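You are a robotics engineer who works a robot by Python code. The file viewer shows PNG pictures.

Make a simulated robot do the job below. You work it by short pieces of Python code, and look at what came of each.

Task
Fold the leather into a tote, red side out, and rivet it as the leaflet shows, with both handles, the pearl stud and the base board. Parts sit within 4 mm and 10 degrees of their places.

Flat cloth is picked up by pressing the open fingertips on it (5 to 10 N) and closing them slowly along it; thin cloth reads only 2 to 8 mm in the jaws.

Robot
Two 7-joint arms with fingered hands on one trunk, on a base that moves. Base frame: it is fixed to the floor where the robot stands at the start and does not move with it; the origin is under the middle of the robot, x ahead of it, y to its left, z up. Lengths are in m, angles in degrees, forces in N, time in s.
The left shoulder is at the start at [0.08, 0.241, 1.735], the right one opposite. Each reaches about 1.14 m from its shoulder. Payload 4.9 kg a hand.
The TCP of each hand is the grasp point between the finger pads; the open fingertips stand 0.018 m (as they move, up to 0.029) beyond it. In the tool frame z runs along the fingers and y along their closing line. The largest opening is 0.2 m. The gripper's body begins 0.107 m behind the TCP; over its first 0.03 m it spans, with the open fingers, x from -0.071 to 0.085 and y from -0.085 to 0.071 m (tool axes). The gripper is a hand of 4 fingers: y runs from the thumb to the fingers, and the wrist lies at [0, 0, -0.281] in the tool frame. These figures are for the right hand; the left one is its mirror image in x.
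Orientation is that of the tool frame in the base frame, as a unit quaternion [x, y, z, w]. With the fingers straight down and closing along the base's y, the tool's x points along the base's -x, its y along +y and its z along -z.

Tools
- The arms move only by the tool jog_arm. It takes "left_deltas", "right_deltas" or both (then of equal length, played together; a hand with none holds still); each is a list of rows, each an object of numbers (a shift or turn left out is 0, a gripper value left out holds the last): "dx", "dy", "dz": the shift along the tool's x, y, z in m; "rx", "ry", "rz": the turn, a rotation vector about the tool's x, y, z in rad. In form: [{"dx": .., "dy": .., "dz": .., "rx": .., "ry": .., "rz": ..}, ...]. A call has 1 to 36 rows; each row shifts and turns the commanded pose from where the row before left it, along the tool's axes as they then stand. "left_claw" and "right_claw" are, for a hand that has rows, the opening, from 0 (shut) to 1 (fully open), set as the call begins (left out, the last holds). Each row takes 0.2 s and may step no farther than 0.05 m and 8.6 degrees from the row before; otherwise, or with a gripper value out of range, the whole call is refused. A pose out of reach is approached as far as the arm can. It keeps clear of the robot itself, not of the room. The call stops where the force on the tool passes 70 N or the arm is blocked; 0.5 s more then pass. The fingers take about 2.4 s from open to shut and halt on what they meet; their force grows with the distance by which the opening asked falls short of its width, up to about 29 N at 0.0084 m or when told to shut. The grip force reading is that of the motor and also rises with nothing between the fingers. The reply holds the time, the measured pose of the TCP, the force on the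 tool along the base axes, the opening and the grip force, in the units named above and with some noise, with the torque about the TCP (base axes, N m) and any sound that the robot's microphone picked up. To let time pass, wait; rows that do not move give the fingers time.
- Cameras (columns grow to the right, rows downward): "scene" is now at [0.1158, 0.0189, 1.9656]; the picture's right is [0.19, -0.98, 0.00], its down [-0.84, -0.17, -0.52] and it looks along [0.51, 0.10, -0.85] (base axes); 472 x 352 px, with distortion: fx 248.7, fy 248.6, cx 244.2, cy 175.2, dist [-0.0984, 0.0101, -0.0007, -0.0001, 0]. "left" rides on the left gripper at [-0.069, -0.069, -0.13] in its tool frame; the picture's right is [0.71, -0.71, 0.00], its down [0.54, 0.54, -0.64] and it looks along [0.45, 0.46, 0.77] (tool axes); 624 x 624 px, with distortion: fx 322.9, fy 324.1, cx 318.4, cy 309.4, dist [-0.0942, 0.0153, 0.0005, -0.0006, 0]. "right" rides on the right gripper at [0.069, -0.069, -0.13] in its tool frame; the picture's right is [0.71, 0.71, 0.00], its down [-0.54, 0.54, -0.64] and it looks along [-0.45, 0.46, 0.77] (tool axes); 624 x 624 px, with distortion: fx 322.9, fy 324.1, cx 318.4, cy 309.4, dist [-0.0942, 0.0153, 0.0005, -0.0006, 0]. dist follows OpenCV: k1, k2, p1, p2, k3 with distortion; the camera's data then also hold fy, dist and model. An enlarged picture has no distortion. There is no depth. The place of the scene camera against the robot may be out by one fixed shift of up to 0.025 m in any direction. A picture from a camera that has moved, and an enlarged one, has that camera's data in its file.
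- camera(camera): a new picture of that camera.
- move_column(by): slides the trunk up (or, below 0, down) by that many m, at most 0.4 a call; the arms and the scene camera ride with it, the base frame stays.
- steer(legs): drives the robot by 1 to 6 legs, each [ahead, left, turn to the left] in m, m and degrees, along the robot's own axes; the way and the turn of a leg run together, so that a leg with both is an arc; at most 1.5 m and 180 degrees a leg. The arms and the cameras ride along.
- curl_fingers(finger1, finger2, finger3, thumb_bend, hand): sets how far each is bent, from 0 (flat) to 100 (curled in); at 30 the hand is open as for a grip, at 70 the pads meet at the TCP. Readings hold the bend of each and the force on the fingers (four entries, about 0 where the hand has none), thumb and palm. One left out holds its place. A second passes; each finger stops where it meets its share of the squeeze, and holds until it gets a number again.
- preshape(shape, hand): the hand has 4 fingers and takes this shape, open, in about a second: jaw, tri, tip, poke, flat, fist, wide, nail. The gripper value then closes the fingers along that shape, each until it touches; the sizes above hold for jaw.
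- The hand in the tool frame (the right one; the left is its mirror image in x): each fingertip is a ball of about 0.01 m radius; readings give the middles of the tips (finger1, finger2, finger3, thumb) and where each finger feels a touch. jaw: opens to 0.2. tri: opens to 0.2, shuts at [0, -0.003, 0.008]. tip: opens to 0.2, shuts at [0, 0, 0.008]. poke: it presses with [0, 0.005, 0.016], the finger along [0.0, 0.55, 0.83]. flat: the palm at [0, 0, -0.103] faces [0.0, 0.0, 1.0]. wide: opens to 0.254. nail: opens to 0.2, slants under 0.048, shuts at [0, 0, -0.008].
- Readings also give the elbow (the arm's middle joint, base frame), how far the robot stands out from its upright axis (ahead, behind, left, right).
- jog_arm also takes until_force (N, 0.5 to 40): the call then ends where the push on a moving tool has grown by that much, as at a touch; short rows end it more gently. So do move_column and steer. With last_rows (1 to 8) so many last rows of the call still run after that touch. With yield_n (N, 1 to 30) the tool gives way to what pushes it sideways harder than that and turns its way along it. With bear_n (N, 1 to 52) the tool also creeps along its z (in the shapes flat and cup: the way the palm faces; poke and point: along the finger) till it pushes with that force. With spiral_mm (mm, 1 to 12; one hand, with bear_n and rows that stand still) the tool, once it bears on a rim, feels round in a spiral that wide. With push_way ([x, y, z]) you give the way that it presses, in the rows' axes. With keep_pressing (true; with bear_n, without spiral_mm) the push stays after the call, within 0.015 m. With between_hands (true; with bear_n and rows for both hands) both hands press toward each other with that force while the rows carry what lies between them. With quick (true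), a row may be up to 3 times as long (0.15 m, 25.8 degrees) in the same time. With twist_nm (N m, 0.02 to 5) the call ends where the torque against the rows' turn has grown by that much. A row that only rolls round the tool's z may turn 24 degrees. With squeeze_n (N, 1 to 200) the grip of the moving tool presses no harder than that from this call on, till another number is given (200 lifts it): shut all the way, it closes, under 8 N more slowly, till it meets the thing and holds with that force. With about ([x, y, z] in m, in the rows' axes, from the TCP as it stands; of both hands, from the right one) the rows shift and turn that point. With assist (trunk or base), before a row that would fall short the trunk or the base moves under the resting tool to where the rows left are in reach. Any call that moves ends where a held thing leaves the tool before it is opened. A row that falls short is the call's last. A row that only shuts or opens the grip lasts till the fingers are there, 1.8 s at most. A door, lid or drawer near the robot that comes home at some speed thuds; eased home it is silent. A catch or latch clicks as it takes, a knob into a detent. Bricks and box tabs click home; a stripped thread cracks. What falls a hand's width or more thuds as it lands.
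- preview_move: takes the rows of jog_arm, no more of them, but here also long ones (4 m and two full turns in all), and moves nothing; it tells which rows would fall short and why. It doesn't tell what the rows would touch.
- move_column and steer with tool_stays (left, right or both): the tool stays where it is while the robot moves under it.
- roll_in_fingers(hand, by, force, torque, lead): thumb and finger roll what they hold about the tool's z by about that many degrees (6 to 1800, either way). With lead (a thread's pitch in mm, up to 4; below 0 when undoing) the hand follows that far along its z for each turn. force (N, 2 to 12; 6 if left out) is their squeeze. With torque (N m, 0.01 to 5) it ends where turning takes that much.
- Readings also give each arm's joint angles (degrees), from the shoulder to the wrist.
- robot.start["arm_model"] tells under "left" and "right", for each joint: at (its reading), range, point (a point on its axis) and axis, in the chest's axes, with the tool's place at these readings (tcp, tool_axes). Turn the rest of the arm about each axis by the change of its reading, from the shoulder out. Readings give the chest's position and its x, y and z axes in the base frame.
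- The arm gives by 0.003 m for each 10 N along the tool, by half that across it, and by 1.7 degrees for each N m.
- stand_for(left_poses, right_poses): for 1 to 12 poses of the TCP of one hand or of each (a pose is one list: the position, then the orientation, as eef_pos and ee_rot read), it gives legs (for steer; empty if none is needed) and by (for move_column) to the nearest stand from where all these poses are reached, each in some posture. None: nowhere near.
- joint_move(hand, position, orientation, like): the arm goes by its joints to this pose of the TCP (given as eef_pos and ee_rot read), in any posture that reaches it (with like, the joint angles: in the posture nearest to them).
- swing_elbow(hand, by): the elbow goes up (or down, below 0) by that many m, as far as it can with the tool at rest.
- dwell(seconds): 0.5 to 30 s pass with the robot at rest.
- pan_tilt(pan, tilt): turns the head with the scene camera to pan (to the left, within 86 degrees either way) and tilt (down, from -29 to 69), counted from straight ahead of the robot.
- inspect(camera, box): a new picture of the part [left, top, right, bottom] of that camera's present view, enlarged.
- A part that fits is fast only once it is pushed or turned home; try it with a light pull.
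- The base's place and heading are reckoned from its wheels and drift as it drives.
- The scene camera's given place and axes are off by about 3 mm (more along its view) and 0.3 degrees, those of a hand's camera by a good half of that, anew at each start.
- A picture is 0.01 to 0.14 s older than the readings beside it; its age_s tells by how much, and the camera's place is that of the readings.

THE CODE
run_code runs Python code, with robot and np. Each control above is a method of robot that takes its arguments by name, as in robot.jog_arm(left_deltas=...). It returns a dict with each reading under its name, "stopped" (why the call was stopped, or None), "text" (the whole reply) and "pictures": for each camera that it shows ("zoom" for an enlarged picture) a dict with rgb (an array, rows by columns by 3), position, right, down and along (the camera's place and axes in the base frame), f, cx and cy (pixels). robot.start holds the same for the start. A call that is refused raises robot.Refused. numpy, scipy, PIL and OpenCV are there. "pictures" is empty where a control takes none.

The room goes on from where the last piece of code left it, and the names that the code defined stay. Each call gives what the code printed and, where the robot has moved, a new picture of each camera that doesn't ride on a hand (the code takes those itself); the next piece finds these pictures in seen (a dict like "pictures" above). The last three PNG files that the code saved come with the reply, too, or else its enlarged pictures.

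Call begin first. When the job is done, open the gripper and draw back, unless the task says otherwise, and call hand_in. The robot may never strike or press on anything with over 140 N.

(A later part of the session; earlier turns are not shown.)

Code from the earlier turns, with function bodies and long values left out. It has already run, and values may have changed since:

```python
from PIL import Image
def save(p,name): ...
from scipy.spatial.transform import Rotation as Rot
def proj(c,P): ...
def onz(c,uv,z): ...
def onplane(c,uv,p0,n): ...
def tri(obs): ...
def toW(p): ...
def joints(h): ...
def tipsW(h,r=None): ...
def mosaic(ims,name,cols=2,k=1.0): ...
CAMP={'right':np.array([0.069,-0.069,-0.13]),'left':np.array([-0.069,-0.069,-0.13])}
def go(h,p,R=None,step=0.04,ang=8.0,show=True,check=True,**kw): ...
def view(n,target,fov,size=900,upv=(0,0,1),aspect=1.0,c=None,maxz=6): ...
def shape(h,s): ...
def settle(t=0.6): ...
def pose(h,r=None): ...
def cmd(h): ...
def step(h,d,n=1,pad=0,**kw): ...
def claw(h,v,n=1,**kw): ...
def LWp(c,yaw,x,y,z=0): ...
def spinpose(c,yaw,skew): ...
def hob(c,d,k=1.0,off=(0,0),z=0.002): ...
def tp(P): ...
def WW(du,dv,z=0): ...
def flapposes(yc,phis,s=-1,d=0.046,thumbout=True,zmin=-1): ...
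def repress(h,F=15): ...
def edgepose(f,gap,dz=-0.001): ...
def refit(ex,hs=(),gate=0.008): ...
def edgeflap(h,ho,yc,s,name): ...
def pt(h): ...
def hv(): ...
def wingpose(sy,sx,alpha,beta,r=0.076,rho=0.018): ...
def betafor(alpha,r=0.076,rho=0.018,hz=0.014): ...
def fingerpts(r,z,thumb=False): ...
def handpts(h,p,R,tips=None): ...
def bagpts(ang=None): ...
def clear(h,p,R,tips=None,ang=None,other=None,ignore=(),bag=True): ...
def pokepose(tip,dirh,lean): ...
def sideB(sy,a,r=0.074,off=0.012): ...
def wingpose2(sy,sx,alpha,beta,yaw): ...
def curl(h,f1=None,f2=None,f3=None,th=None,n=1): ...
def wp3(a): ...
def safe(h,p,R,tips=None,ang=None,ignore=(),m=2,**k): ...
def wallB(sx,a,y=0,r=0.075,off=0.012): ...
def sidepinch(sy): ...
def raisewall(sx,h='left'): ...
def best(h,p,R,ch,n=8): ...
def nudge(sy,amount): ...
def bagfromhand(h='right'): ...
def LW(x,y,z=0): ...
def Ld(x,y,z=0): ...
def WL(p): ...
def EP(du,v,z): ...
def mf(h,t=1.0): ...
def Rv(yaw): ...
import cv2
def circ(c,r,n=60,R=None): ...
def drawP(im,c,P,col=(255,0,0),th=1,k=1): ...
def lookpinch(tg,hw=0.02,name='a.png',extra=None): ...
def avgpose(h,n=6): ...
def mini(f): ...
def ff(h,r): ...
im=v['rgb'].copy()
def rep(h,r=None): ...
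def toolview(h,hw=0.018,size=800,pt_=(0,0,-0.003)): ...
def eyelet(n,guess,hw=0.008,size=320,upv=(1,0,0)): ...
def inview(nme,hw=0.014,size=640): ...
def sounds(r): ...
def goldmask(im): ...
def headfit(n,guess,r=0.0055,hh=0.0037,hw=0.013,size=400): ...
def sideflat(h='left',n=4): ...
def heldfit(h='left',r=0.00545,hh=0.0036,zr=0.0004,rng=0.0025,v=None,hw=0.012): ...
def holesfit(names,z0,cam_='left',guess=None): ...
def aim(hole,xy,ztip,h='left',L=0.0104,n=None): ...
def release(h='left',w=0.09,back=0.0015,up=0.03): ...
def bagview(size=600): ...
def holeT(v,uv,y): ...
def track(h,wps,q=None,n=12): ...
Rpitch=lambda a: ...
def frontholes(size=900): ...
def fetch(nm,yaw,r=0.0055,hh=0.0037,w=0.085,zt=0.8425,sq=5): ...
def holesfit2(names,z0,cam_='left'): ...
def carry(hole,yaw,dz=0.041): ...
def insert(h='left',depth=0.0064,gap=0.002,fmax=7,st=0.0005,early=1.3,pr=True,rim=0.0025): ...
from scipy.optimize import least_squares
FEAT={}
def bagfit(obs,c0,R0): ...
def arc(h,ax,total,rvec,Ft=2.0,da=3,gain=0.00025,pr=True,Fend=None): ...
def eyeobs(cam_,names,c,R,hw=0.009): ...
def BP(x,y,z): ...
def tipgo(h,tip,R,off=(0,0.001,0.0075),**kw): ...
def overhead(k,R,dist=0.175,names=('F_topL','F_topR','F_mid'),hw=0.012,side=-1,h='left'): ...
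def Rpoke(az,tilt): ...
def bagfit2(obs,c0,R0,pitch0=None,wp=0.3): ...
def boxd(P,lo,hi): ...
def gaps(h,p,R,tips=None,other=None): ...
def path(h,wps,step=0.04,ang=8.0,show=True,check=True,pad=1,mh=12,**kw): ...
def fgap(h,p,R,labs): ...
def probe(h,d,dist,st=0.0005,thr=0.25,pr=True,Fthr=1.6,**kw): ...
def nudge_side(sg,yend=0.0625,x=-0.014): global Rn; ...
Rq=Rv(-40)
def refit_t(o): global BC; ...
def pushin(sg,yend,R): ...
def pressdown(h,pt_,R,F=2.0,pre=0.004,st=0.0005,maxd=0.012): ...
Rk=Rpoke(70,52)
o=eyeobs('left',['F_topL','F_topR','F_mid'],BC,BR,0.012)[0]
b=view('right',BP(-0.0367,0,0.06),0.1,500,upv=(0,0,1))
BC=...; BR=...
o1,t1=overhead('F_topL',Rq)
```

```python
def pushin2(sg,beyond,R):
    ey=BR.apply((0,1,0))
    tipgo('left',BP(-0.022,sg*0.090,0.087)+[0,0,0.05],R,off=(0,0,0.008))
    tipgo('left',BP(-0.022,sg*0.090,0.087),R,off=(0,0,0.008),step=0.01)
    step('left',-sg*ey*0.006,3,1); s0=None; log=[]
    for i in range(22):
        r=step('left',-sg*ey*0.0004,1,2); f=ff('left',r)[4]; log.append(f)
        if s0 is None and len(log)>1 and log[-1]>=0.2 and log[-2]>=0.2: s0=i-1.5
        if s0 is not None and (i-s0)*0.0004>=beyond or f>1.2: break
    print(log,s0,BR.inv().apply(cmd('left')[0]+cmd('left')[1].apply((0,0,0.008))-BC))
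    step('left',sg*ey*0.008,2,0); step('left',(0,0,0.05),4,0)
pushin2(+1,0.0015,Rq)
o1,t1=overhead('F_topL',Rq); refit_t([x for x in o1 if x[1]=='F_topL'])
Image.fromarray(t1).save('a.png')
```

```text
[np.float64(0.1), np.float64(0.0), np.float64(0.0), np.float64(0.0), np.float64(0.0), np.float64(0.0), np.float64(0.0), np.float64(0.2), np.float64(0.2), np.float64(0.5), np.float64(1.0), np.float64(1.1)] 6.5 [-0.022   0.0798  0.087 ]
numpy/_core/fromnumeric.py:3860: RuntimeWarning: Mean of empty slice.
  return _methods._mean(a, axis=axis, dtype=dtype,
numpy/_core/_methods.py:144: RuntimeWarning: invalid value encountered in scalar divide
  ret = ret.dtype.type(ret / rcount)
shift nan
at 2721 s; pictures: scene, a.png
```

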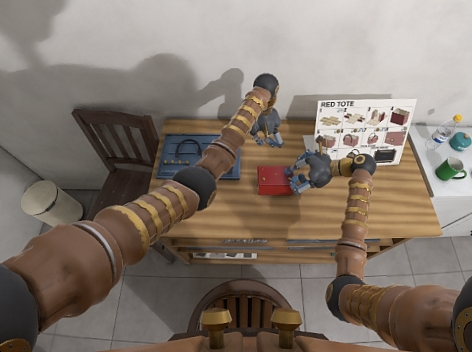

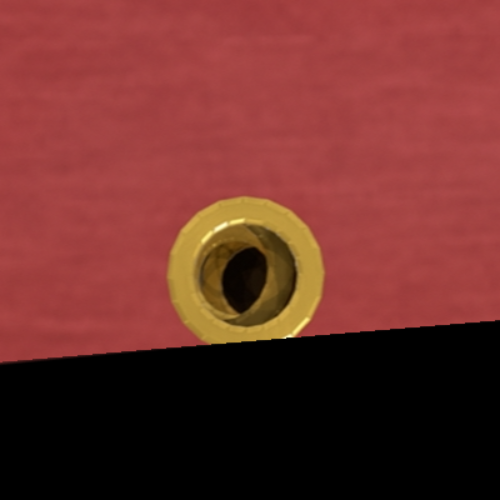

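```python
BC=np.array([0.7350,-0.2554,0.8634])
def refit_t(o):
    global BC
    if not o: print('no obs'); return
    d=np.mean([onplane(v,uv,BC+BR.apply(FEAT[k]),BR.apply((1,0,0)))-BC-BR.apply(FEAT[k]) for v,k,uv in o],0); BC=BC+d; print('shift',np.round(d,4))
def overhead(k,R,dist=0.175,names=('F_topL','F_topR','F_mid'),hw=0.012,side=-1,h='left',back=0.012):
    hp=BC+BR.apply(FEAT[k]); nrm=BR.apply((side,0,0)); cpos=hp+nrm*dist-back*BR.apply((0,0,1))
    go(h,cpos-R.apply(CAMP[h]),R,show=False); settle(0.6)
    o,ims=eyeobs(h,names,BC,BR,hw)
    got=[x for x in o if x[1]==k]
    if got:
        v,_,uv=got[0]; P=onplane(v,uv,hp,nrm); t=view(h,P,0.005,500,upv=(1,0,0))['rgb']
    else: t=cv2.resize(ims[k],(500,500))
    return o,t
for i in range(12):
    r=step('right',(0,0,0.0003),1,3); f=ff('right',r)[4]; print(f,end=' ')
    if f<1.15: break
def pushin2(sg,beyond,R,fmax=1.0):
    ey=BR.apply((0,1,0))
    tipgo('left',BP(-0.020,sg*0.090,0.087)+[0,0,0.05],R,off=(0,0,0.008))
    tipgo('left',BP(-0.020,sg*0.090,0.087),R,off=(0,0,0.008),step=0.01)
    step('left',-sg*ey*0.006,3,1); s0=None; log=[]
    for i in range(22):
        r=step('left',-sg*ey*0.0004,1,2); f=float(ff('left',r)[4]); log.append(f)
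        if s0 is None and len(log)>1 and log[-1]>=0.2 and log[-2]>=0.2: s0=i-1.5
        if s0 is not None and (i-s0)*0.0004>=beyond or f>fmax: break
    print(log,s0,BR.inv().apply(cmd('left')[0]+cmd('left')[1].apply((0,0,0.008))-BC),r.get('left_touch'),ff('right',r))
    step('left',sg*ey*0.008,2,0); step('left',(0,0,0.05),4,0)
pushin2(+1,0.0017,Rq)
o1,t1=overhead('F_topL',Rq); refit_t([x for x in o1 if x[1]=='F_topL'])
Image.fromarray(t1).save('a.png')
```

```text
2.9 3.2 1.9 2.9 1.4 0.7 [0.1, 0.1, 0.0, 0.0, 0.1, 0.0, 0.1, 0.4, 0.4, 0.1, 0.2, 0.6] 6.5 [-0.02    0.0798  0.0875] [None, None, None, [-0.0066, 0.0058, 0.0081]] [0.  0.1 0.  0.  1.2 0. ]
shift [-0.0017 -0.0003  0.0001]
at 2744 s; pictures: scene, a.png
```

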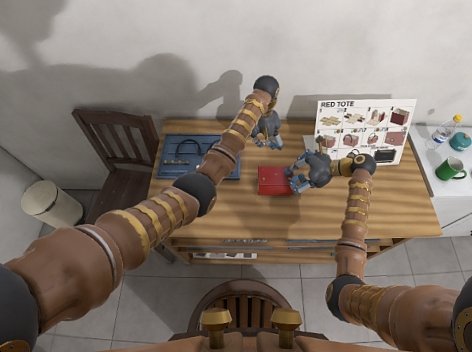

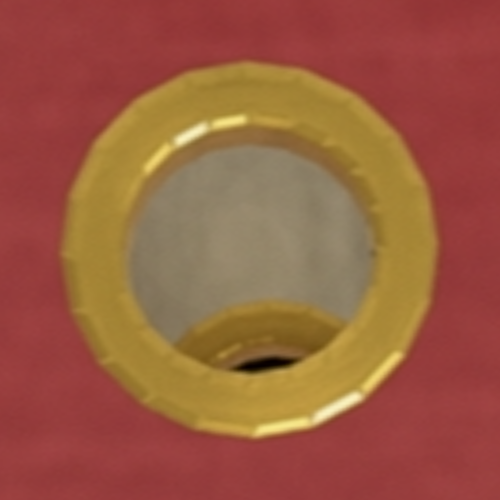

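```python
step('right',(0,0,0.02),5,1); go('right',(0.72,-0.40,0.97),Rk,show=False)
o2,t2=overhead('F_topR',Rv(0)); print([x[1] for x in o2])
if len(o2)>=3: BC,BR=bagfit2(o2,BC,BR,-3.2)
o1,t1=overhead('F_topL',Rv(0))
mosaic([t1,t2],'a.png',2,1)
go('left',(0.92,-0.05,0.95),Rv(0),show=False); shape('left','tip'); claw('left',0.09,3); rep('left')
```

```text
['F_topL', 'F_topR', 'F_mid']
bag c [ 0.7347 -0.2556  0.8637] y [-0.023  1.    -0.001] z [ 0.998  0.023 -0.059] res mm [-0.1 -0.  -0.   0.   0.1 -0.  -0.  -0.1]
p [ 0.9197 -0.0503  0.9499] w 0.0182 gf 0.0 ff [0.  0.1 0.  0.  0.  0. ] F [-0.02  0.06  0.17] touch None snd []
    tips [[-0.1456, 0.0002, -0.0118], [0.0001, 0.0184, 0.0075], [0.1463, -0.0006, -0.0129], [0.0003, -0.019, 0.0083]]
at 2757 s; pictures: scene, a.png
```

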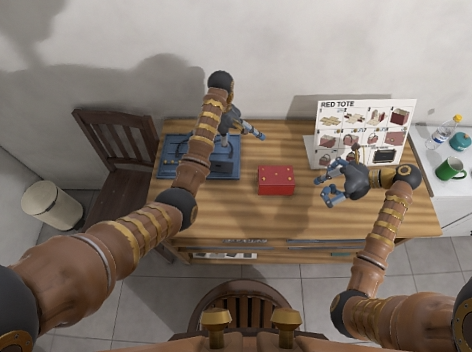

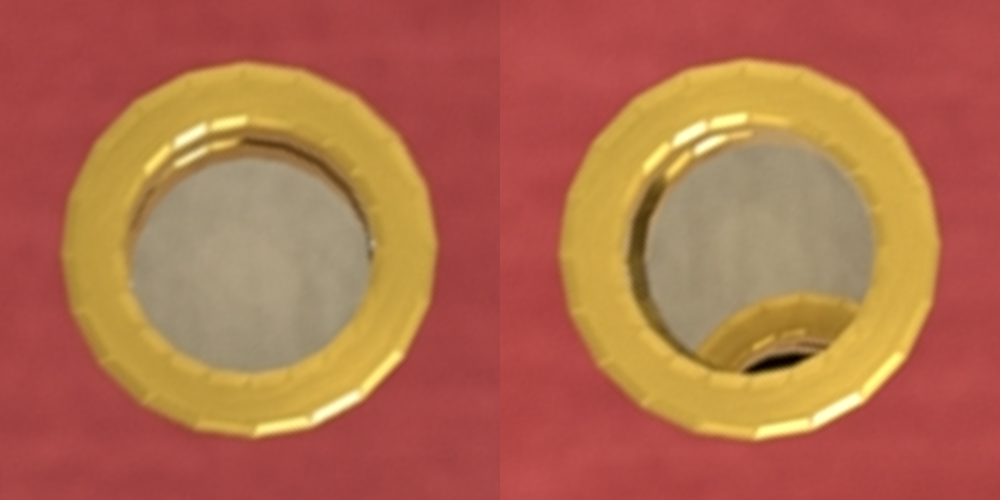

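```python
VH=[]
for p,yw in [((0.93,0.11,0.92),-50),((0.975,0.10,0.905),-95)]:
    go('left',p,Rv(yw),show=False); settle(0.6)
    v=view('left',(0.955,0.132,0.84),0.08,1100,upv=(1,0,0),aspect=1.25); VH.append(v); print(v['position'],joints('left'))
save(VH[0],'a.png'); save(VH[1],'b.png')
```

```text
[0.8332 0.1175 1.0499] [  3.   30.7  -5.8  68.2   2.9 -98.5 -48.7]
[0.9117 0.1731 1.0351] [  5.4  38.6 -14.5  53.4   8.8 -91.2 -90. ]
at 2763 s; pictures: scene, a.png, b.png
```

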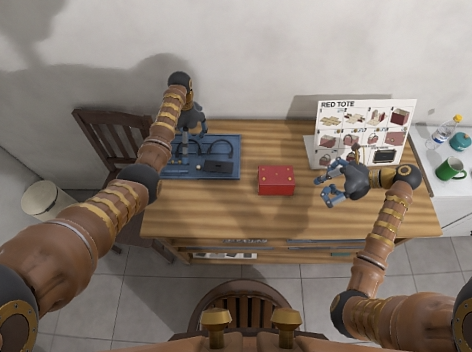

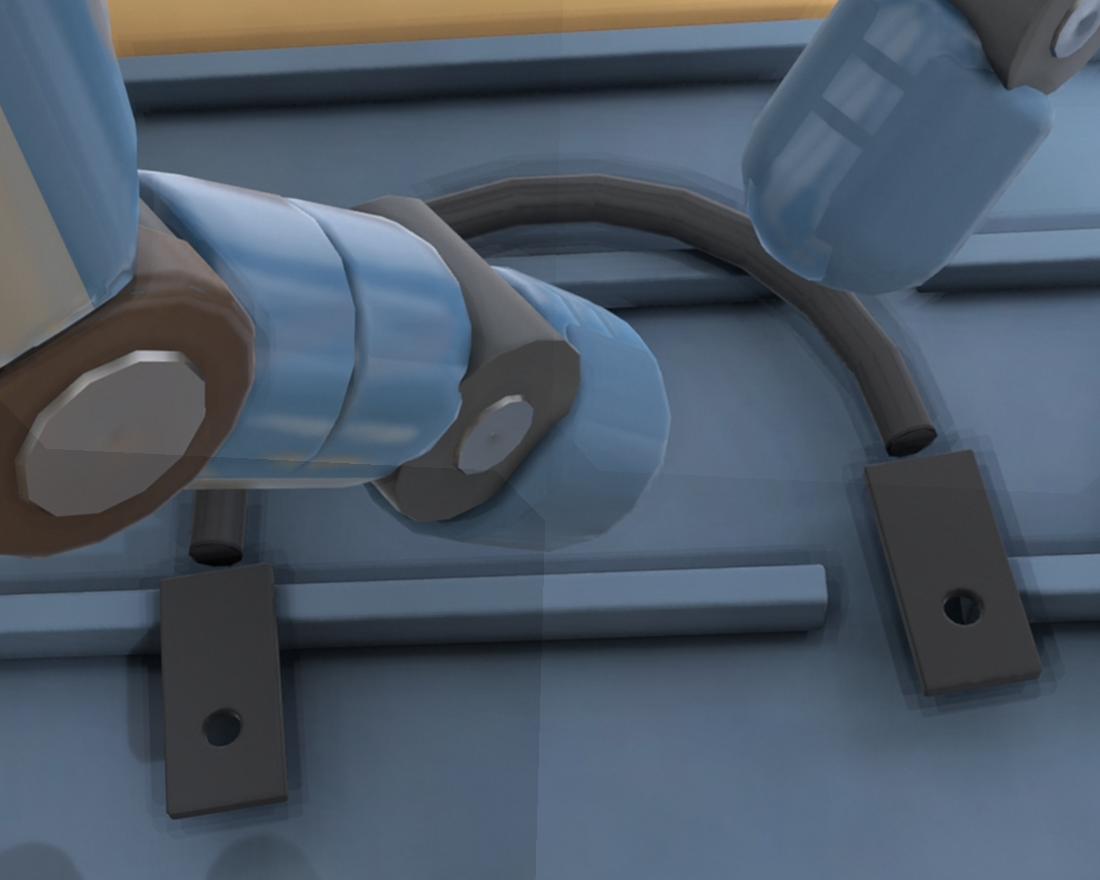

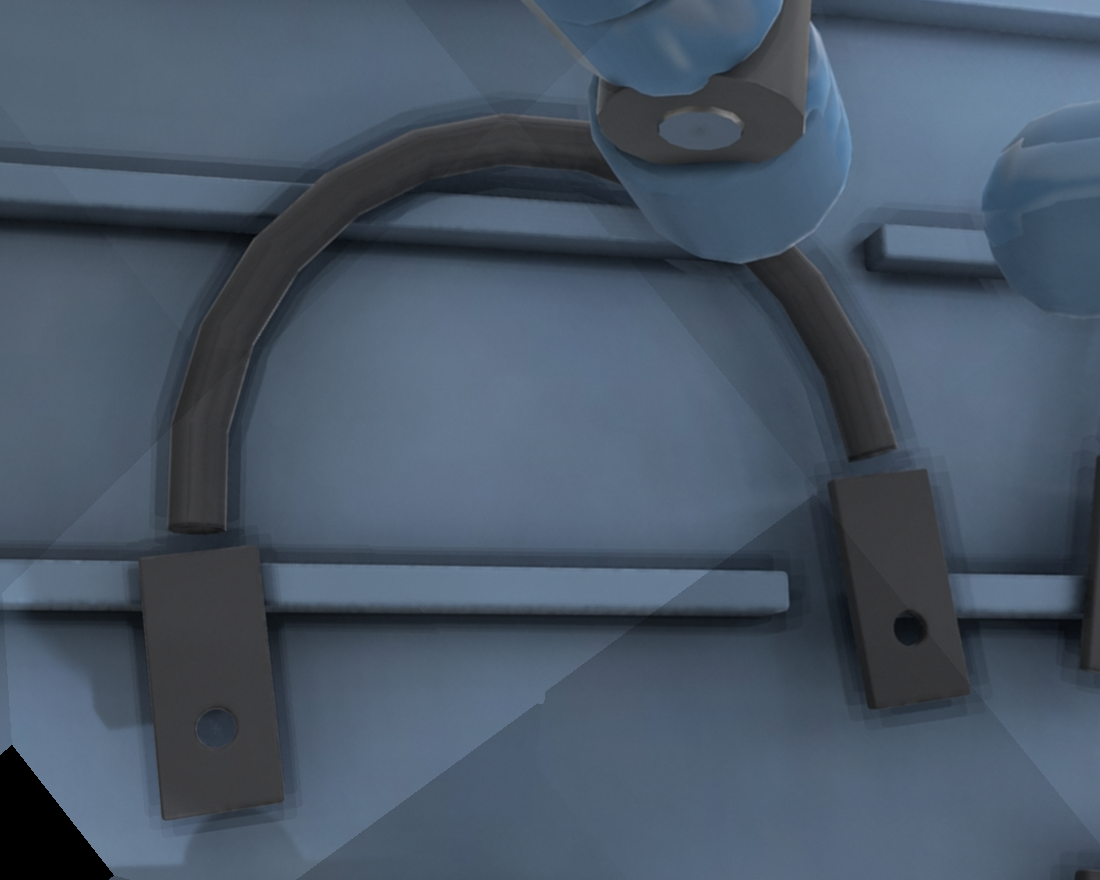

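```python
a_,b_=VH
HL=tri([(a_,(222,727)),(b_,(216.5,727))]); HR=tri([(a_,(964.5,607)),(b_,(910.5,627))]); print(HL,HR,np.linalg.norm(HL[0]-HR[0]))
print('ropeend',tri([(a_,(216,552)),(b_,(197,527))]))
zt=(HL[0][2]+HR[0][2])/2
v1=onz(b_,(201,424),zt-0.001); v2=onz(b_,(227,336),zt-0.001); g=(v1+v2)/2; tang=(v2-v1)/np.linalg.norm(v2-v1); print(v1,v2,g,np.degrees(np.arctan2(tang[1],tang[0])))
yawg=np.degrees(np.arctan2(tang[1],tang[0]))-90; Rg=Rv(yawg)
go('left',(g[0],g[1],0.885),Rg,show=False)
go('left',(g[0],g[1],0.863),Rg,step=0.008,show=False); settle(0.4)
vv=view('left',g,0.03,700,upv=(0,0,1)); im=vv['rgb'].copy(); drawP(im,vv,np.array([v1,v2]),(255,0,0)); drawP(im,vv,circ(onz(b_,(216.5,727),zt),0.0025),(255,0,0))
Image.fromarray(im).save('a.png'); rep('left'); print(tipsW('left'))
```

```text
(array([0.9139, 0.1773, 0.8354]), [array([ 0.3, -0.2]), array([-0.3,  0.2])]) (array([0.9291, 0.0747, 0.835 ]), [array([ 1.4, -1.4]), array([-1.4,  1.1])]) 0.10375890924809776
ropeend (array([0.9415, 0.1813, 0.8339]), [array([ 0.1, -0.1]), array([-0.1,  0.1])])
[0.9563 0.1815 0.8342] [0.9695 0.1785 0.8342] [0.9629 0.18   0.8342] -12.723296416324894
Traceback (most recent call last):
  File "code206", line 8, in <module>
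    go('left',(g[0],g[1],0.863),Rg,step=0.008,show=False); settle(0.4)
                                                           ~~~~~~^^^^^
  File "code23", line 5, in settle
    def settle(t=0.6): return upd(robot.dwell(seconds=t))
                                  ~~~~~~~~~~~^^^^^^^^^^^
Refused: 0.4 is not a number from 0.5 to 30
at 2765 s; pictures: scene
```

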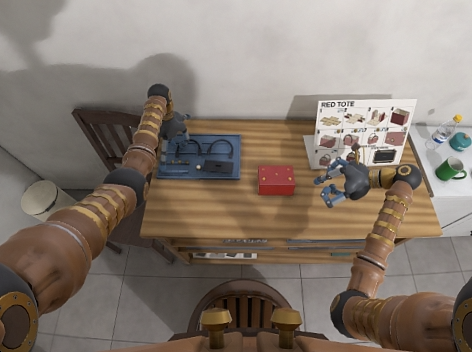

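```python
settle(0.5)
def zfromspacing(v,uv1,uv2,D=0.102,z0=0.839):
    d=np.linalg.norm(onz(v,uv1,z0)-onz(v,uv2,z0)); cz=v['position'][2]; return cz-(cz-z0)*D/d
print(zfromspacing(a_,(222,727),(964.5,607)),zfromspacing(b_,(216.5,727),(910.5,627)))
zt=zfromspacing(b_,(216.5,727),(910.5,627))
v1=onz(b_,(201,424),zt-0.001); v2=onz(b_,(227,336),zt-0.001); g=(v1+v2)/2; print(g,cmd('left')[0])
vv=view('left',g-[0.012,0,0],0.045,900,upv=(0,0,1)); im=vv['rgb'].copy(); drawP(im,vv,np.array([v1,v2]),(255,0,0)); drawP(im,vv,circ(onz(b_,(216.5,727),zt),0.0025),(255,0,0))
Image.fromarray(im).save('a.png'); rep('left'); print(tipsW('left'))
```

```text
0.8383967148203129 0.8388419046463361
[0.962  0.1799 0.8378] [0.9631 0.18   0.8633]
p [0.9631 0.18   0.8633] w 0.0182 gf 0.2 ff [0.  0.1 0.  0.1 0.  0. ] F [ 0.13 -0.14  0.15] touch None snd []
    tips [[-0.1456, 0.0002, -0.0118], [0.0001, 0.0184, 0.0075], [0.1463, -0.0006, -0.0129], [0.0003, -0.019, 0.0083]]
[[0.821  0.2119 0.875 ]
 [0.9592 0.1621 0.8558]
 [1.1059 0.1484 0.8763]
 [0.9676 0.1985 0.855 ]]
at 2766 s; pictures: scene, a.png
```

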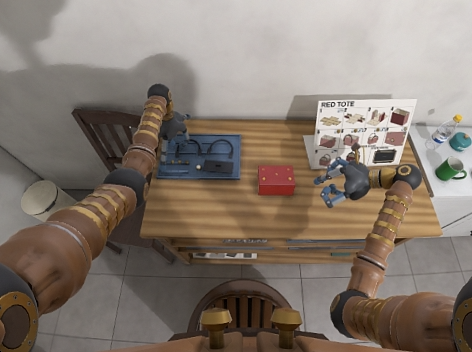

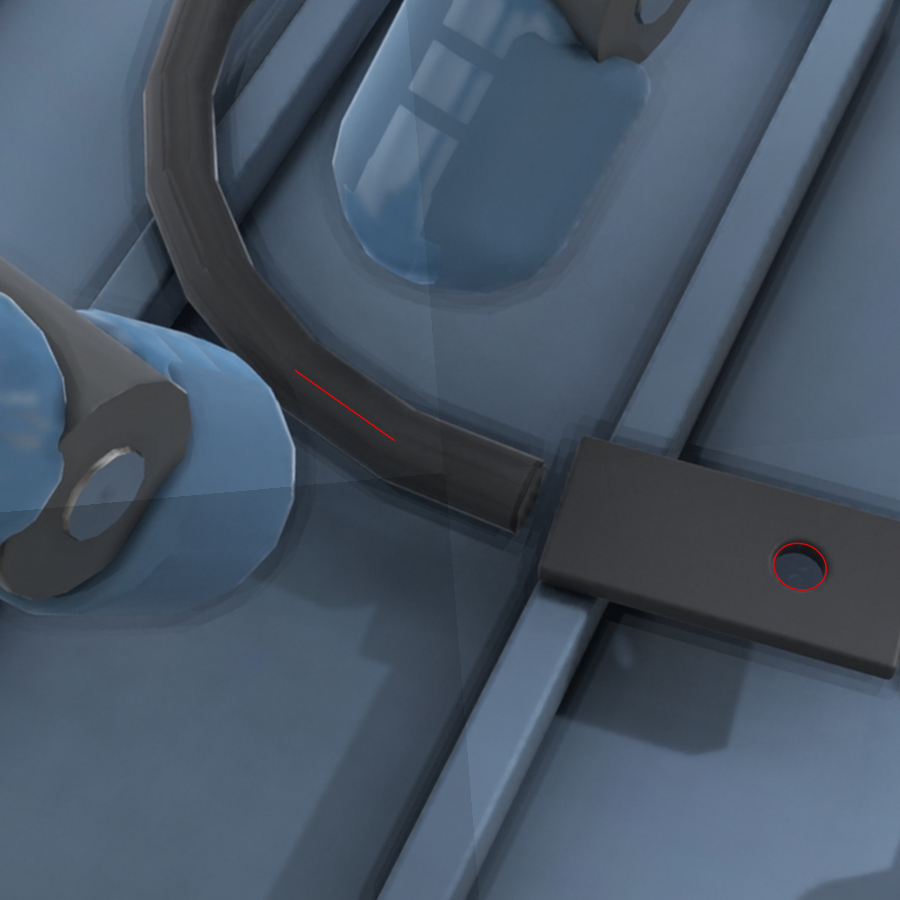

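```python
go('left',(g[0],g[1],0.854),Rg,step=0.004,show=False)
r=probe('left',(0,0,-1),0.008,st=0.0007,thr=0.3); print('hit' if r else 'free'); rep('left')
vv=view('left',g-[0.005,0,0],0.035,700,upv=(0,0,1)); save(vv,'a.png')
```

```text
near: {'tray': (-1, 'thtip')}
free
p [0.9622 0.1802 0.8469] w 0.0182 gf 0.0 ff [0.  0.  0.  0.1 0.  0. ] F [ 0.11 -0.11  0.17] touch None snd []
    tips [[-0.1456, 0.0002, -0.0118], [0.0001, 0.0184, 0.0075], [0.1463, -0.0006, -0.0129], [0.0003, -0.019, 0.0083]]
at 2778 s; pictures: scene, a.png
```

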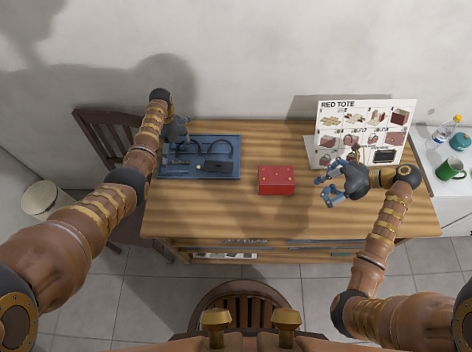

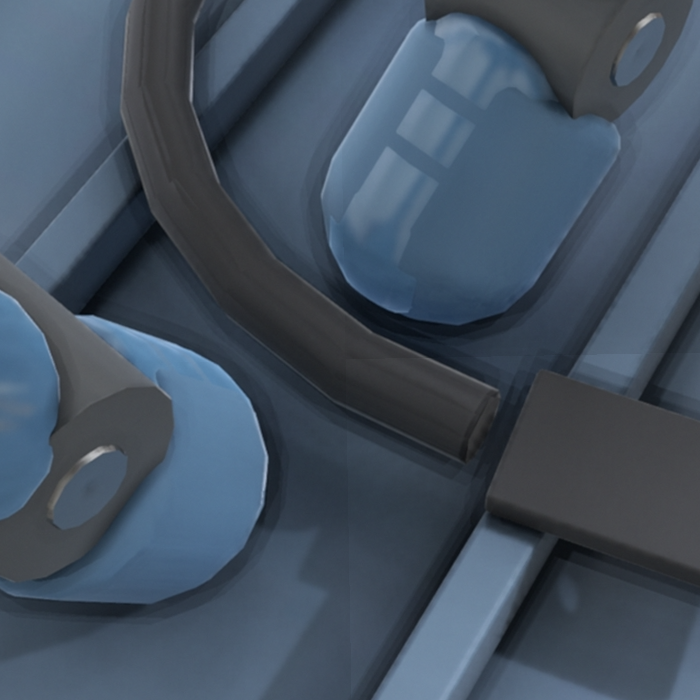

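```python
r=probe('left',(0,0,-1),0.0012,st=0.0006,thr=0.3); print('hit' if r else 'free')
def hview(size=700): 
    p,R=pose('left'); return view('left',p+R.apply((-0.025,0,0.008)),0.04,size,upv=R.apply((0,0,-1)))
h0=hview()
claw('left',0.0,3,squeeze_n=6); rep('left'); h1_=hview()
sideflat(); rep('left')
step('left',(0,0,0.004),4,2); rep('left'); h2_=hview()
mosaic([h0['rgb'],h1_['rgb'],h2_['rgb']],'a.png',3,0.85)
```

```text
2 [0.9622 0.1802 0.8457] F [-0.14 -0.06  0.94] ff [0.  0.  0.1 0.  0.6 0. ] [None, None, None, [-0.0029, -0.0193, 0.0192]]
hit
p [0.9622 0.1802 0.8457] w 0.0055 gf 5.9 ff [3.7 5.2 0.1 0.  5.1 0.1] F [-0.49  0.49  2.19] touch [[-0.1305, -0.0011, 0.0095], [-0.0004, 0.0051, 0.0066], None, [0.0005, -0.0032, 0.006]] snd []
    tips [[-0.1215, -0.0001, 0.0039], [0.0002, 0.012, 0.0079], [0.1208, -0.0005, 0.0036], [-0.0002, -0.0111, 0.0085]]
bend [0.0, 69.0, 14.0, 69.0] [0.1 5.2 0.  0.1 5.2 0. ]
p [0.9622 0.1802 0.8457] w 0.1278 gf 4.7 ff [0.1 5.2 0.  0.1 5.1 0. ] F [ 0.4   0.25 -0.17] touch [None, [0.0009, 0.0038, 0.0066], None, [-0.0004, -0.0025, 0.0069]] snd []
    tips [[-0.1409, 0.0001, -0.0113], [0.0002, 0.012, 0.0079], [0.132, -0.0003, -0.0008], [-0.0002, -0.0111, 0.0085]]
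p [0.9622 0.1803 0.8497] w 0.1278 gf 5.5 ff [0.  5.1 0.1 0.  5.  0. ] F [-0.06 -0.06 -0.03] touch [None, [0.0001, 0.0051, 0.0069], None, [-0.0001, -0.0029, 0.0065]] snd []
    tips [[-0.1409, 0.0001, -0.0113], [0.0002, 0.012, 0.0079], [0.132, -0.0003, -0.0008], [-0.0002, -0.0111, 0.0085]]
at 2790 s; pictures: scene, a.png
```

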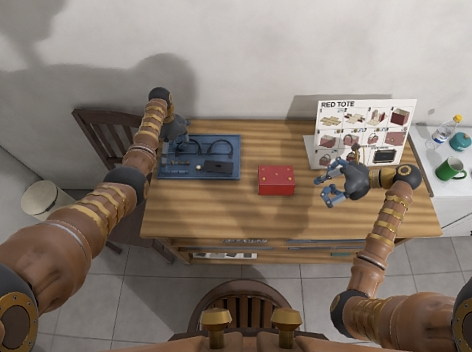

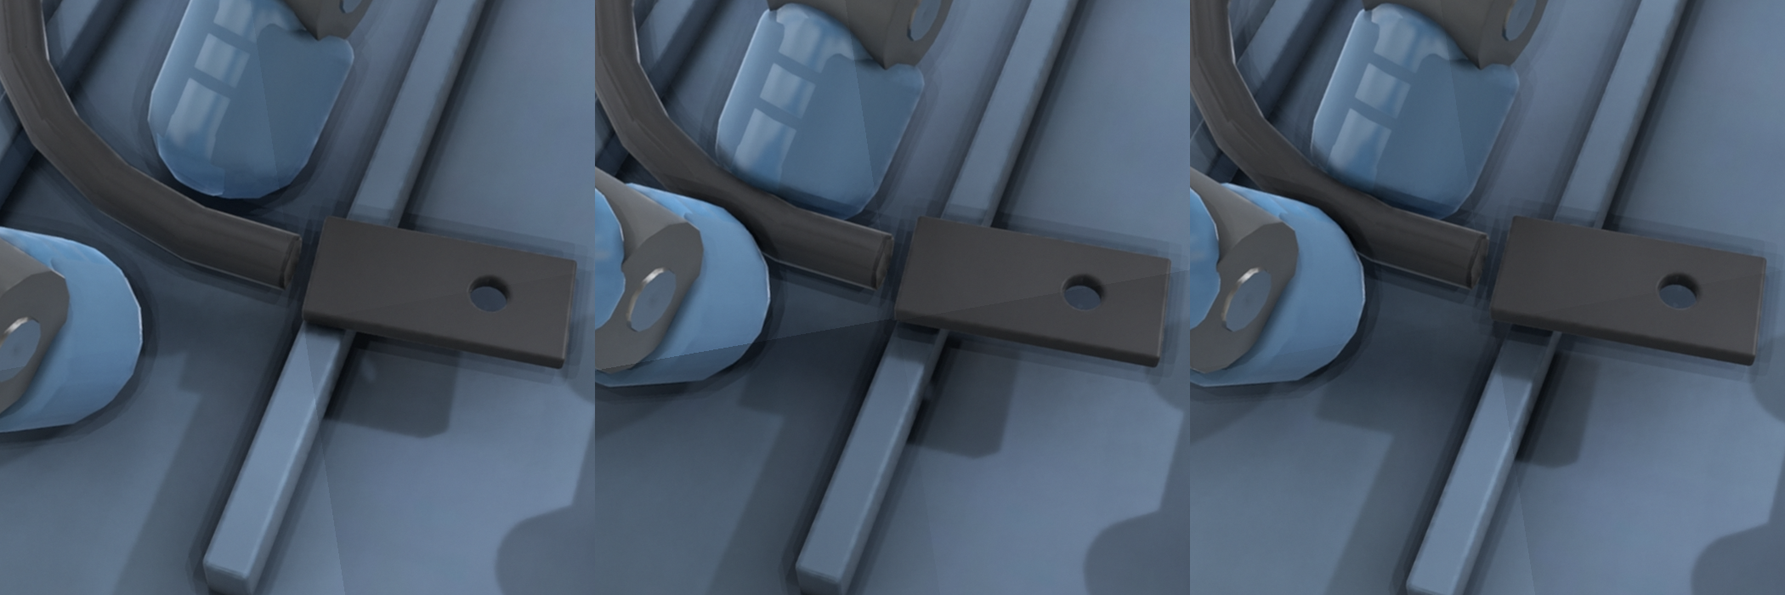

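```python
step('left',(0,0,0.02),8,2)
p,R=pose('left'); ctr=np.array([0.945,0.128,0.862])
s1=view('scene',ctr,0.08,700,upv=(0,0,1)); h1_=hview(); settle(10); s2=view('scene',ctr,0.08,700,upv=(0,0,1)); h2_=hview()
mosaic([s1['rgb'],s2['rgb'],h1_['rgb'],h2_['rgb']],'a.png',2,0.9); rep('left')
```

```text
p [0.9622 0.1802 0.8696] w 0.1278 gf 5.2 ff [0.  5.1 0.  0.  5.1 0. ] F [ 0.2   0.04 -0.31] touch [None, [-0.0003, 0.0053, 0.0067], None, [0.0001, -0.0028, 0.007]] snd []
    tips [[-0.1409, 0.0001, -0.0113], [0.0002, 0.012, 0.0079], [0.132, -0.0003, -0.0008], [-0.0002, -0.0111, 0.0085]]
at 2802 s; pictures: scene, a.png
```

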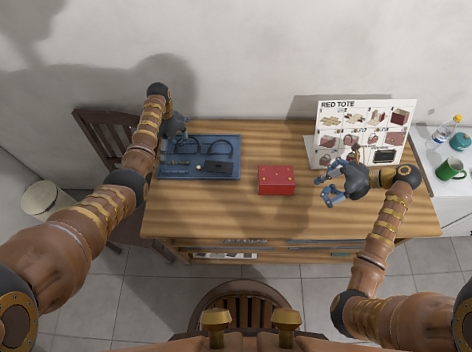

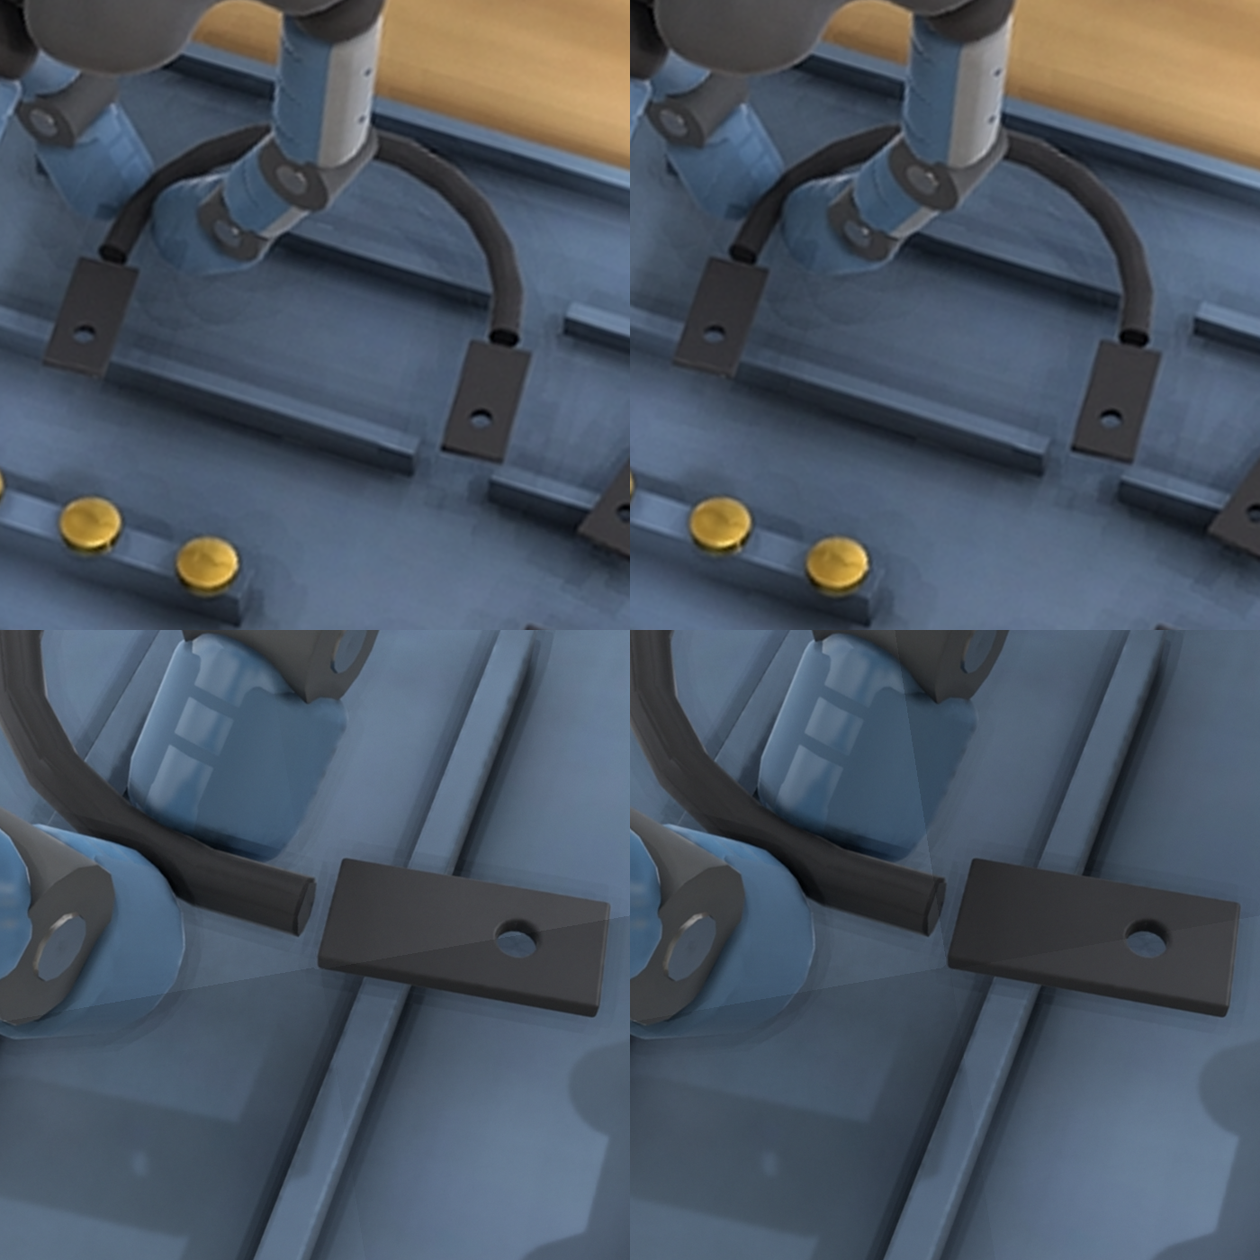

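```python
pgr,Rgr=np.array([0.9622,0.1802,0.8459]),pose('left')[1]
HLw=onz(b_,(216.5,727),zt); HRw=onz(b_,(910.5,627),zt)
TL=Rgr.inv().apply(HLw-pgr); TR=Rgr.inv().apply(HRw-pgr); TN=Rgr.inv().apply((0,0,1)); print(TL,TR)
p,R=h2_['pose']; q=R.inv().apply(onplane(h2_,(517/0.9,(938-630)/0.9),p+R.apply(TL),R.apply(TN))-p); print('L hole now',q); TR=TR+(q-TL); TL=q
def handlepose(gap,side=-1,d=(0,0,0),dyaw=0,droll=0):
    """tool pose that puts the tab holes over the wall holes; side=-1 front up, +1 back up"""
    nrm=BR.apply((side,0,0)); a=BR.apply((0,0,1)); w=np.cross(nrm,a)
    L=BC+BR.apply((side*0.0367,0,0.0773))+w*0.051+nrm*(0.002+gap)
    wt=(TL-TR)/np.linalg.norm(TL-TR); nt=TN-wt*(TN@wt); nt/=np.linalg.norm(nt); at=np.cross(wt,nt)
    R=Rot.from_matrix(np.c_[a,w,nrm]@np.c_[at,wt,nt].T)
    R=Rot.from_rotvec(np.radians(dyaw)*nrm+np.radians(droll)*a)*R
    return L+np.array(d)-R.apply(TL),R
ph,Rhh=handlepose(0.025); print(ph,Rhh.as_matrix().round(2))
go('left',(0.95,0.16,0.94),Rgr,step=0.015,show=False)
go('left',ph+[0,0,0.008],Rhh,step=0.02,ang=4,show=False); go('left',ph,Rhh,step=0.004,show=False)
ptab=BP(-0.0387,-0.051,0.084)
print(gaps('right',ptab+[0,0,0.0105]-Rk.apply((0,0,0.008)),Rk,other=(*handlepose(0),None)))
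Rk2=Rpoke(62,52); print(gaps('right',ptab+[0,0,0.0105]-Rk2.apply((0,0,0.008)),Rk2,other=(*handlepose(0),None)),fgap('right',ptab+[0,0,0.0105]-Rk2.apply((0,0,0.008)),Rk2,['f1','f2','f2tip','f3','th']))
settle(0.5)
a=view('left',BP(-0.0367,0.045,0.075),0.04,700,upv=(1,0,0)); s=view('scene',BP(-0.05,0,0.08),0.1,700,upv=(1,0,0))
mosaic([a['rgb'],s['rgb']],'a.png',2,1); rep('left')
```

```text
[-0.0464  0.0136  0.0069] [-0.0095  0.1087  0.0068]
L hole now [-0.0461  0.0144  0.0069]
[ 0.8631 -0.2049  0.9269] [[ 0.94 -0.34 -0.06]
 [-0.34 -0.94 -0.  ]
 [-0.05  0.02 -1.  ]]
{'hand': (39, 'th'), 'bag': (2, 'thtip'), 'table': (46, 'f2'), 'tray': (194, 'thtip'), 'leaflet': (1, 'cam')}
{'hand': (39, 'th'), 'bag': (2, 'thtip'), 'table': (46, 'f2'), 'tray': (194, 'thtip'), 'leaflet': (-1, 'cam')} {'f1': 46, 'f2': 28, 'f2tip': 21, 'f3': 23, 'th': 23}
p [ 0.8632 -0.2042  0.9272] w 0.1278 gf 5.4 ff [0.  5.2 0.1 0.  5.  0. ] F [-0.19  0.17 -0.24] touch [None, [-0.0006, 0.0058, 0.007], None, [0.0, -0.0028, 0.0075]] snd []
    tips [[-0.1409, 0.0001, -0.0113], [0.0002, 0.012, 0.0079], [0.132, -0.0003, -0.0008], [-0.0002, -0.0111, 0.0085]]
at 2811 s; pictures: scene, a.png
```

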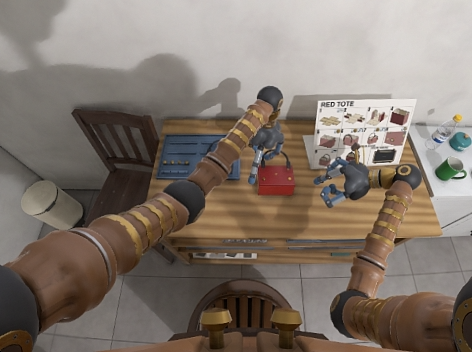

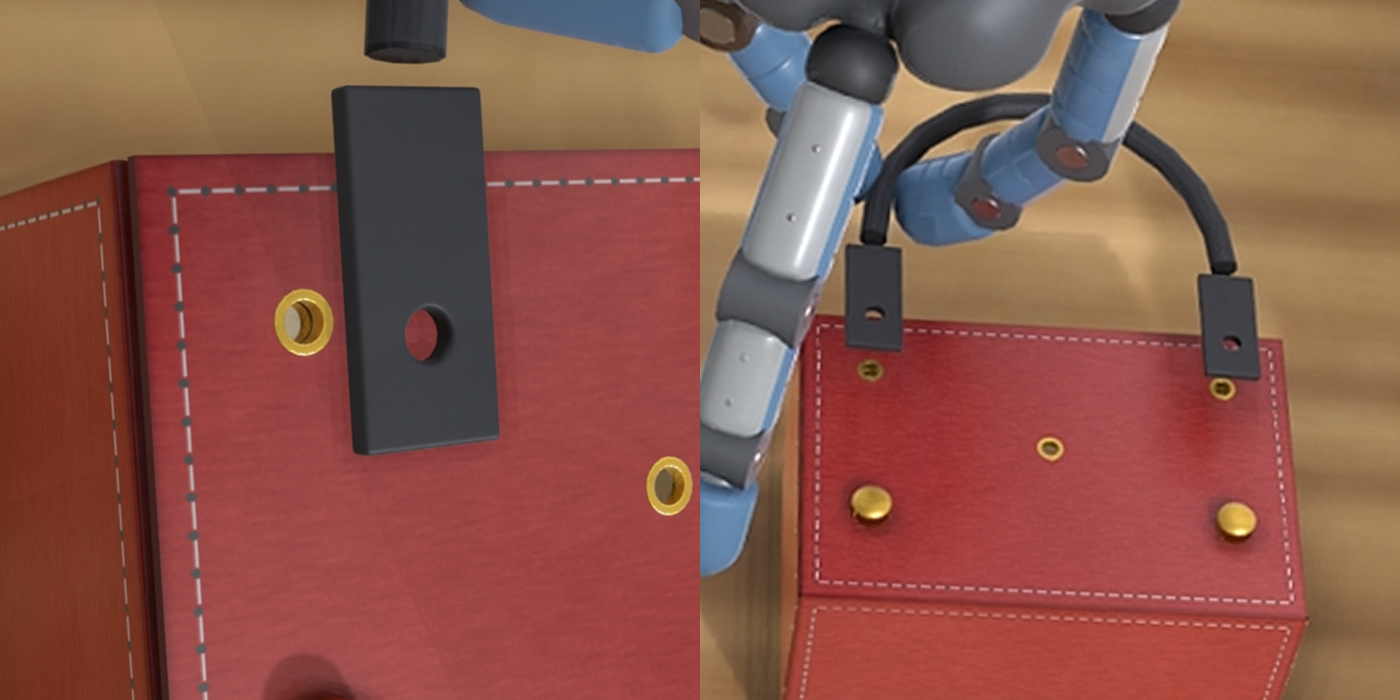

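```python
s=view('scene',(0.93,-0.45,0.95),0.2,700,upv=(0,0,1)); l=view('left',(0.93,-0.45,0.92),0.2,700,upv=(0,0,1)); r_=view('right',(0.93,-0.45,0.92),0.2,700,upv=(0,0,1))
mosaic([s['rgb'],l['rgb'],r_['rgb']],'a.png',3,0.9)
```

```text
at 2811 s; pictures: a.png
```

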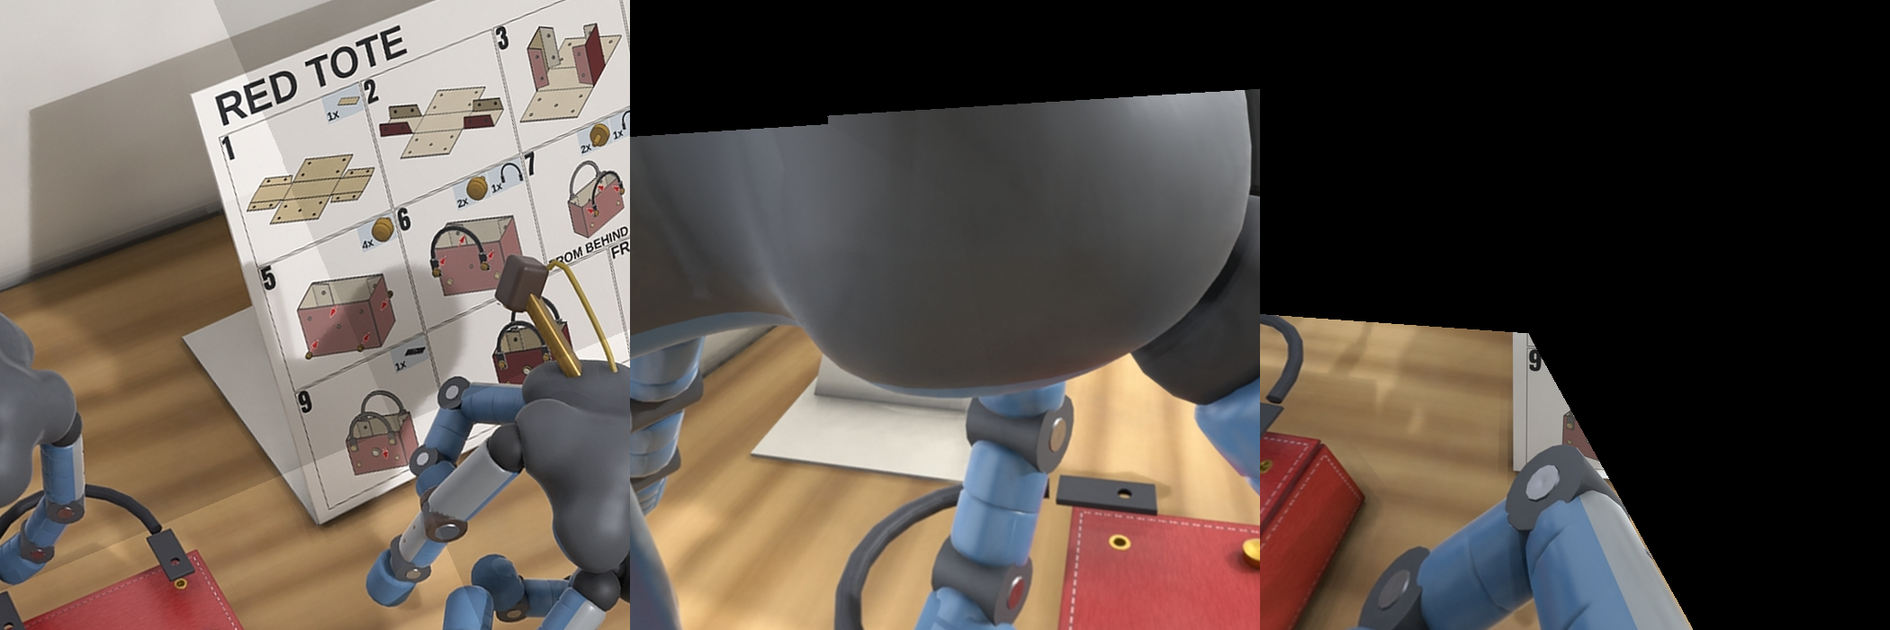

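```python
lb=onz(s,(320/0.9,525/0.9),0.82); l9=tri([(s,(305/0.9,402/0.9)),(r_,(275/0.9,360/0.9))]); print(lb,l9, onz(s,(183/0.9,337/0.9),0.82))
tabR=pose('left')[0]+pose('left')[1].apply(TR)
vl=view('left',tabR-[0,0,0.012],0.022,600,upv=(1,0,0)); vs=view('scene',tabR-[0,0,0.012],0.022,600,upv=(1,0,0))
ims=[]
for v in (vl,vs):
    im=v['rgb'].copy(); drawP(im,v,circ(tabR,0.0025),(0,255,0)); drawP(im,v,circ(BP(*FEAT['F_topR']),0.00375),(0,255,255)); ims.append(im)
mosaic(ims,'a.png',2,1)
```

```text
[ 0.8637 -0.4217  0.82  ] (array([ 0.9025, -0.4297,  0.9034]), [array([-0.1, -0.3]), array([-0. ,  0.3])]) [ 1.055  -0.4043  0.82  ]
at 2811 s; pictures: a.png
```

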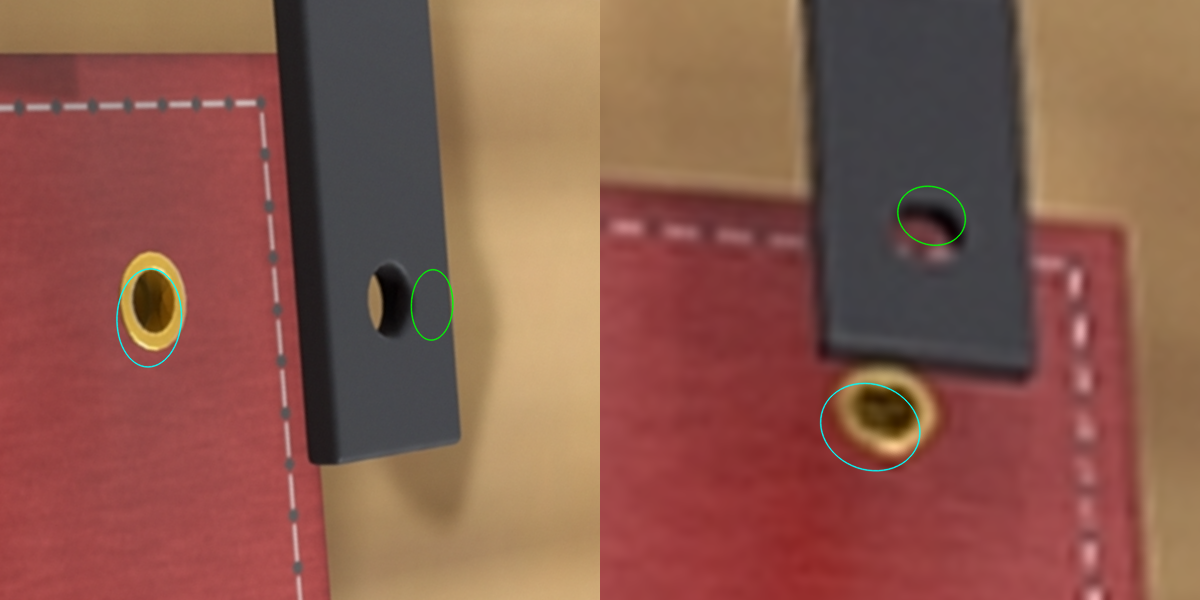

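```python
_g0=gaps
def gaps(h,p,R,tips=None,other=None):
    out=_g0(h,p,R,tips,other); P,r,lab=handpts(h,np.array(p,float),R,tips)
    du=(0.86+0.46*(np.clip(P[:,2],0.82,1.15)-0.82)-P[:,0])*0.9; dv=P[:,1]+0.415; dz=P[:,2]-1.16
    d=np.linalg.norm(np.maximum(np.c_[du,dv,dz],0),axis=1)-r; i=d.argmin(); out['leaflet']=(int(round(d[i]*1000)),lab[i]); return out
def handlefit(vL,uvL,vR,uvR):
    global TL,TR,TN
    p,R=vL['pose']; c=np.array([0,0.001,0.0075])
    def mod(x):
        Q=Rot.from_rotvec([x[0],x[3],x[1]]); return [c+Q.apply(T_-c)+[x[2],x[4],0] for T_ in (TL,TR)]+[Q.apply(TN)]
    def res(x):
        l,r,_=mod(x); return np.r_[(proj(vL,p+R.apply(l))-uvL)/vL['f']*160,(proj(vR,p+R.apply(r))-uvR)/vR['f']*220,x[2]*300,x[3]*15,x[4]*200]
    s_=least_squares(res,np.zeros(5),x_scale=[1,1,.1,1,.1]); TL,TR,TN=mod(s_.x); print('handle',np.round(np.degrees(s_.x[[0,1,3]]),2),np.round(s_.x[[2,4]]*1000,2),np.round(s_.fun,2))
handlefit(a,(429,333),vl,(389,300))
o=eyeobs('left',['F_topL','F_topR','F_mid'],BC,BR,0.007)[0]; print([x[1] for x in o])
if len(o)<3: o=[(a,'F_topL',(304,321.5)),(a,'F_mid',(669,486)),(vl,'F_topR',(153.5,300.5))]
BC,BR=bagfit2(o,BC,BR,-3.3)
ph,Rhh=handlepose(0.003); print(ph-cmd('left')[0],np.degrees((Rhh*cmd('left')[1].inv()).as_rotvec()))
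go('left',ph+[0,0,0.012],Rhh,step=0.005,ang=1,show=False); go('left',ph,Rhh,step=0.003,show=False,pad=3); rep('left')
def tabviews(h='left',hw=0.008,size=500,side=-1):
    nrm=BR.apply((side,0,0)); w=np.cross(nrm,BR.apply((0,0,1))); c=BC+BR.apply((side*0.0367,0,0.0773))+nrm*0.002
    return [view(h,c+sg*0.051*w,hw,size,upv=BR.apply((0,0,1))) for sg in (1,-1)]
tv=tabviews(); mosaic([t['rgb'] for t in tv],'a.png',2,1)
```

```text
handle [ 2.21 -0.14 -0.17] [0.31 0.36] [-0.03  0.03  0.   -0.01  0.09 -0.05  0.07]
['F_topL', 'F_topR', 'F_mid']
bag c [ 0.7358 -0.2555  0.865 ] y [-0.023  1.     0.001] z [ 0.998  0.023 -0.067] res mm [ 0.1  0.   0.1 -0.  -0.1  0.   0.  -0.2]
[-0.0002  0.0002 -0.022 ] [-2.1493  0.9259  0.    ]
p [ 0.8627 -0.2041  0.9055] w 0.1278 gf 4.9 ff [0.1 5.3 0.1 0.  5.1 0. ] F [-0.02 -0.24 -0.13] touch [None, [0.0001, 0.0054, 0.0071], None, [-0.0004, -0.0034, 0.0072]] snd []
    tips [[-0.1409, 0.0001, -0.0113], [0.0002, 0.012, 0.0079], [0.132, -0.0003, -0.0008], [-0.0002, -0.0111, 0.0085]]
at 2815 s; pictures: scene, a.png
```

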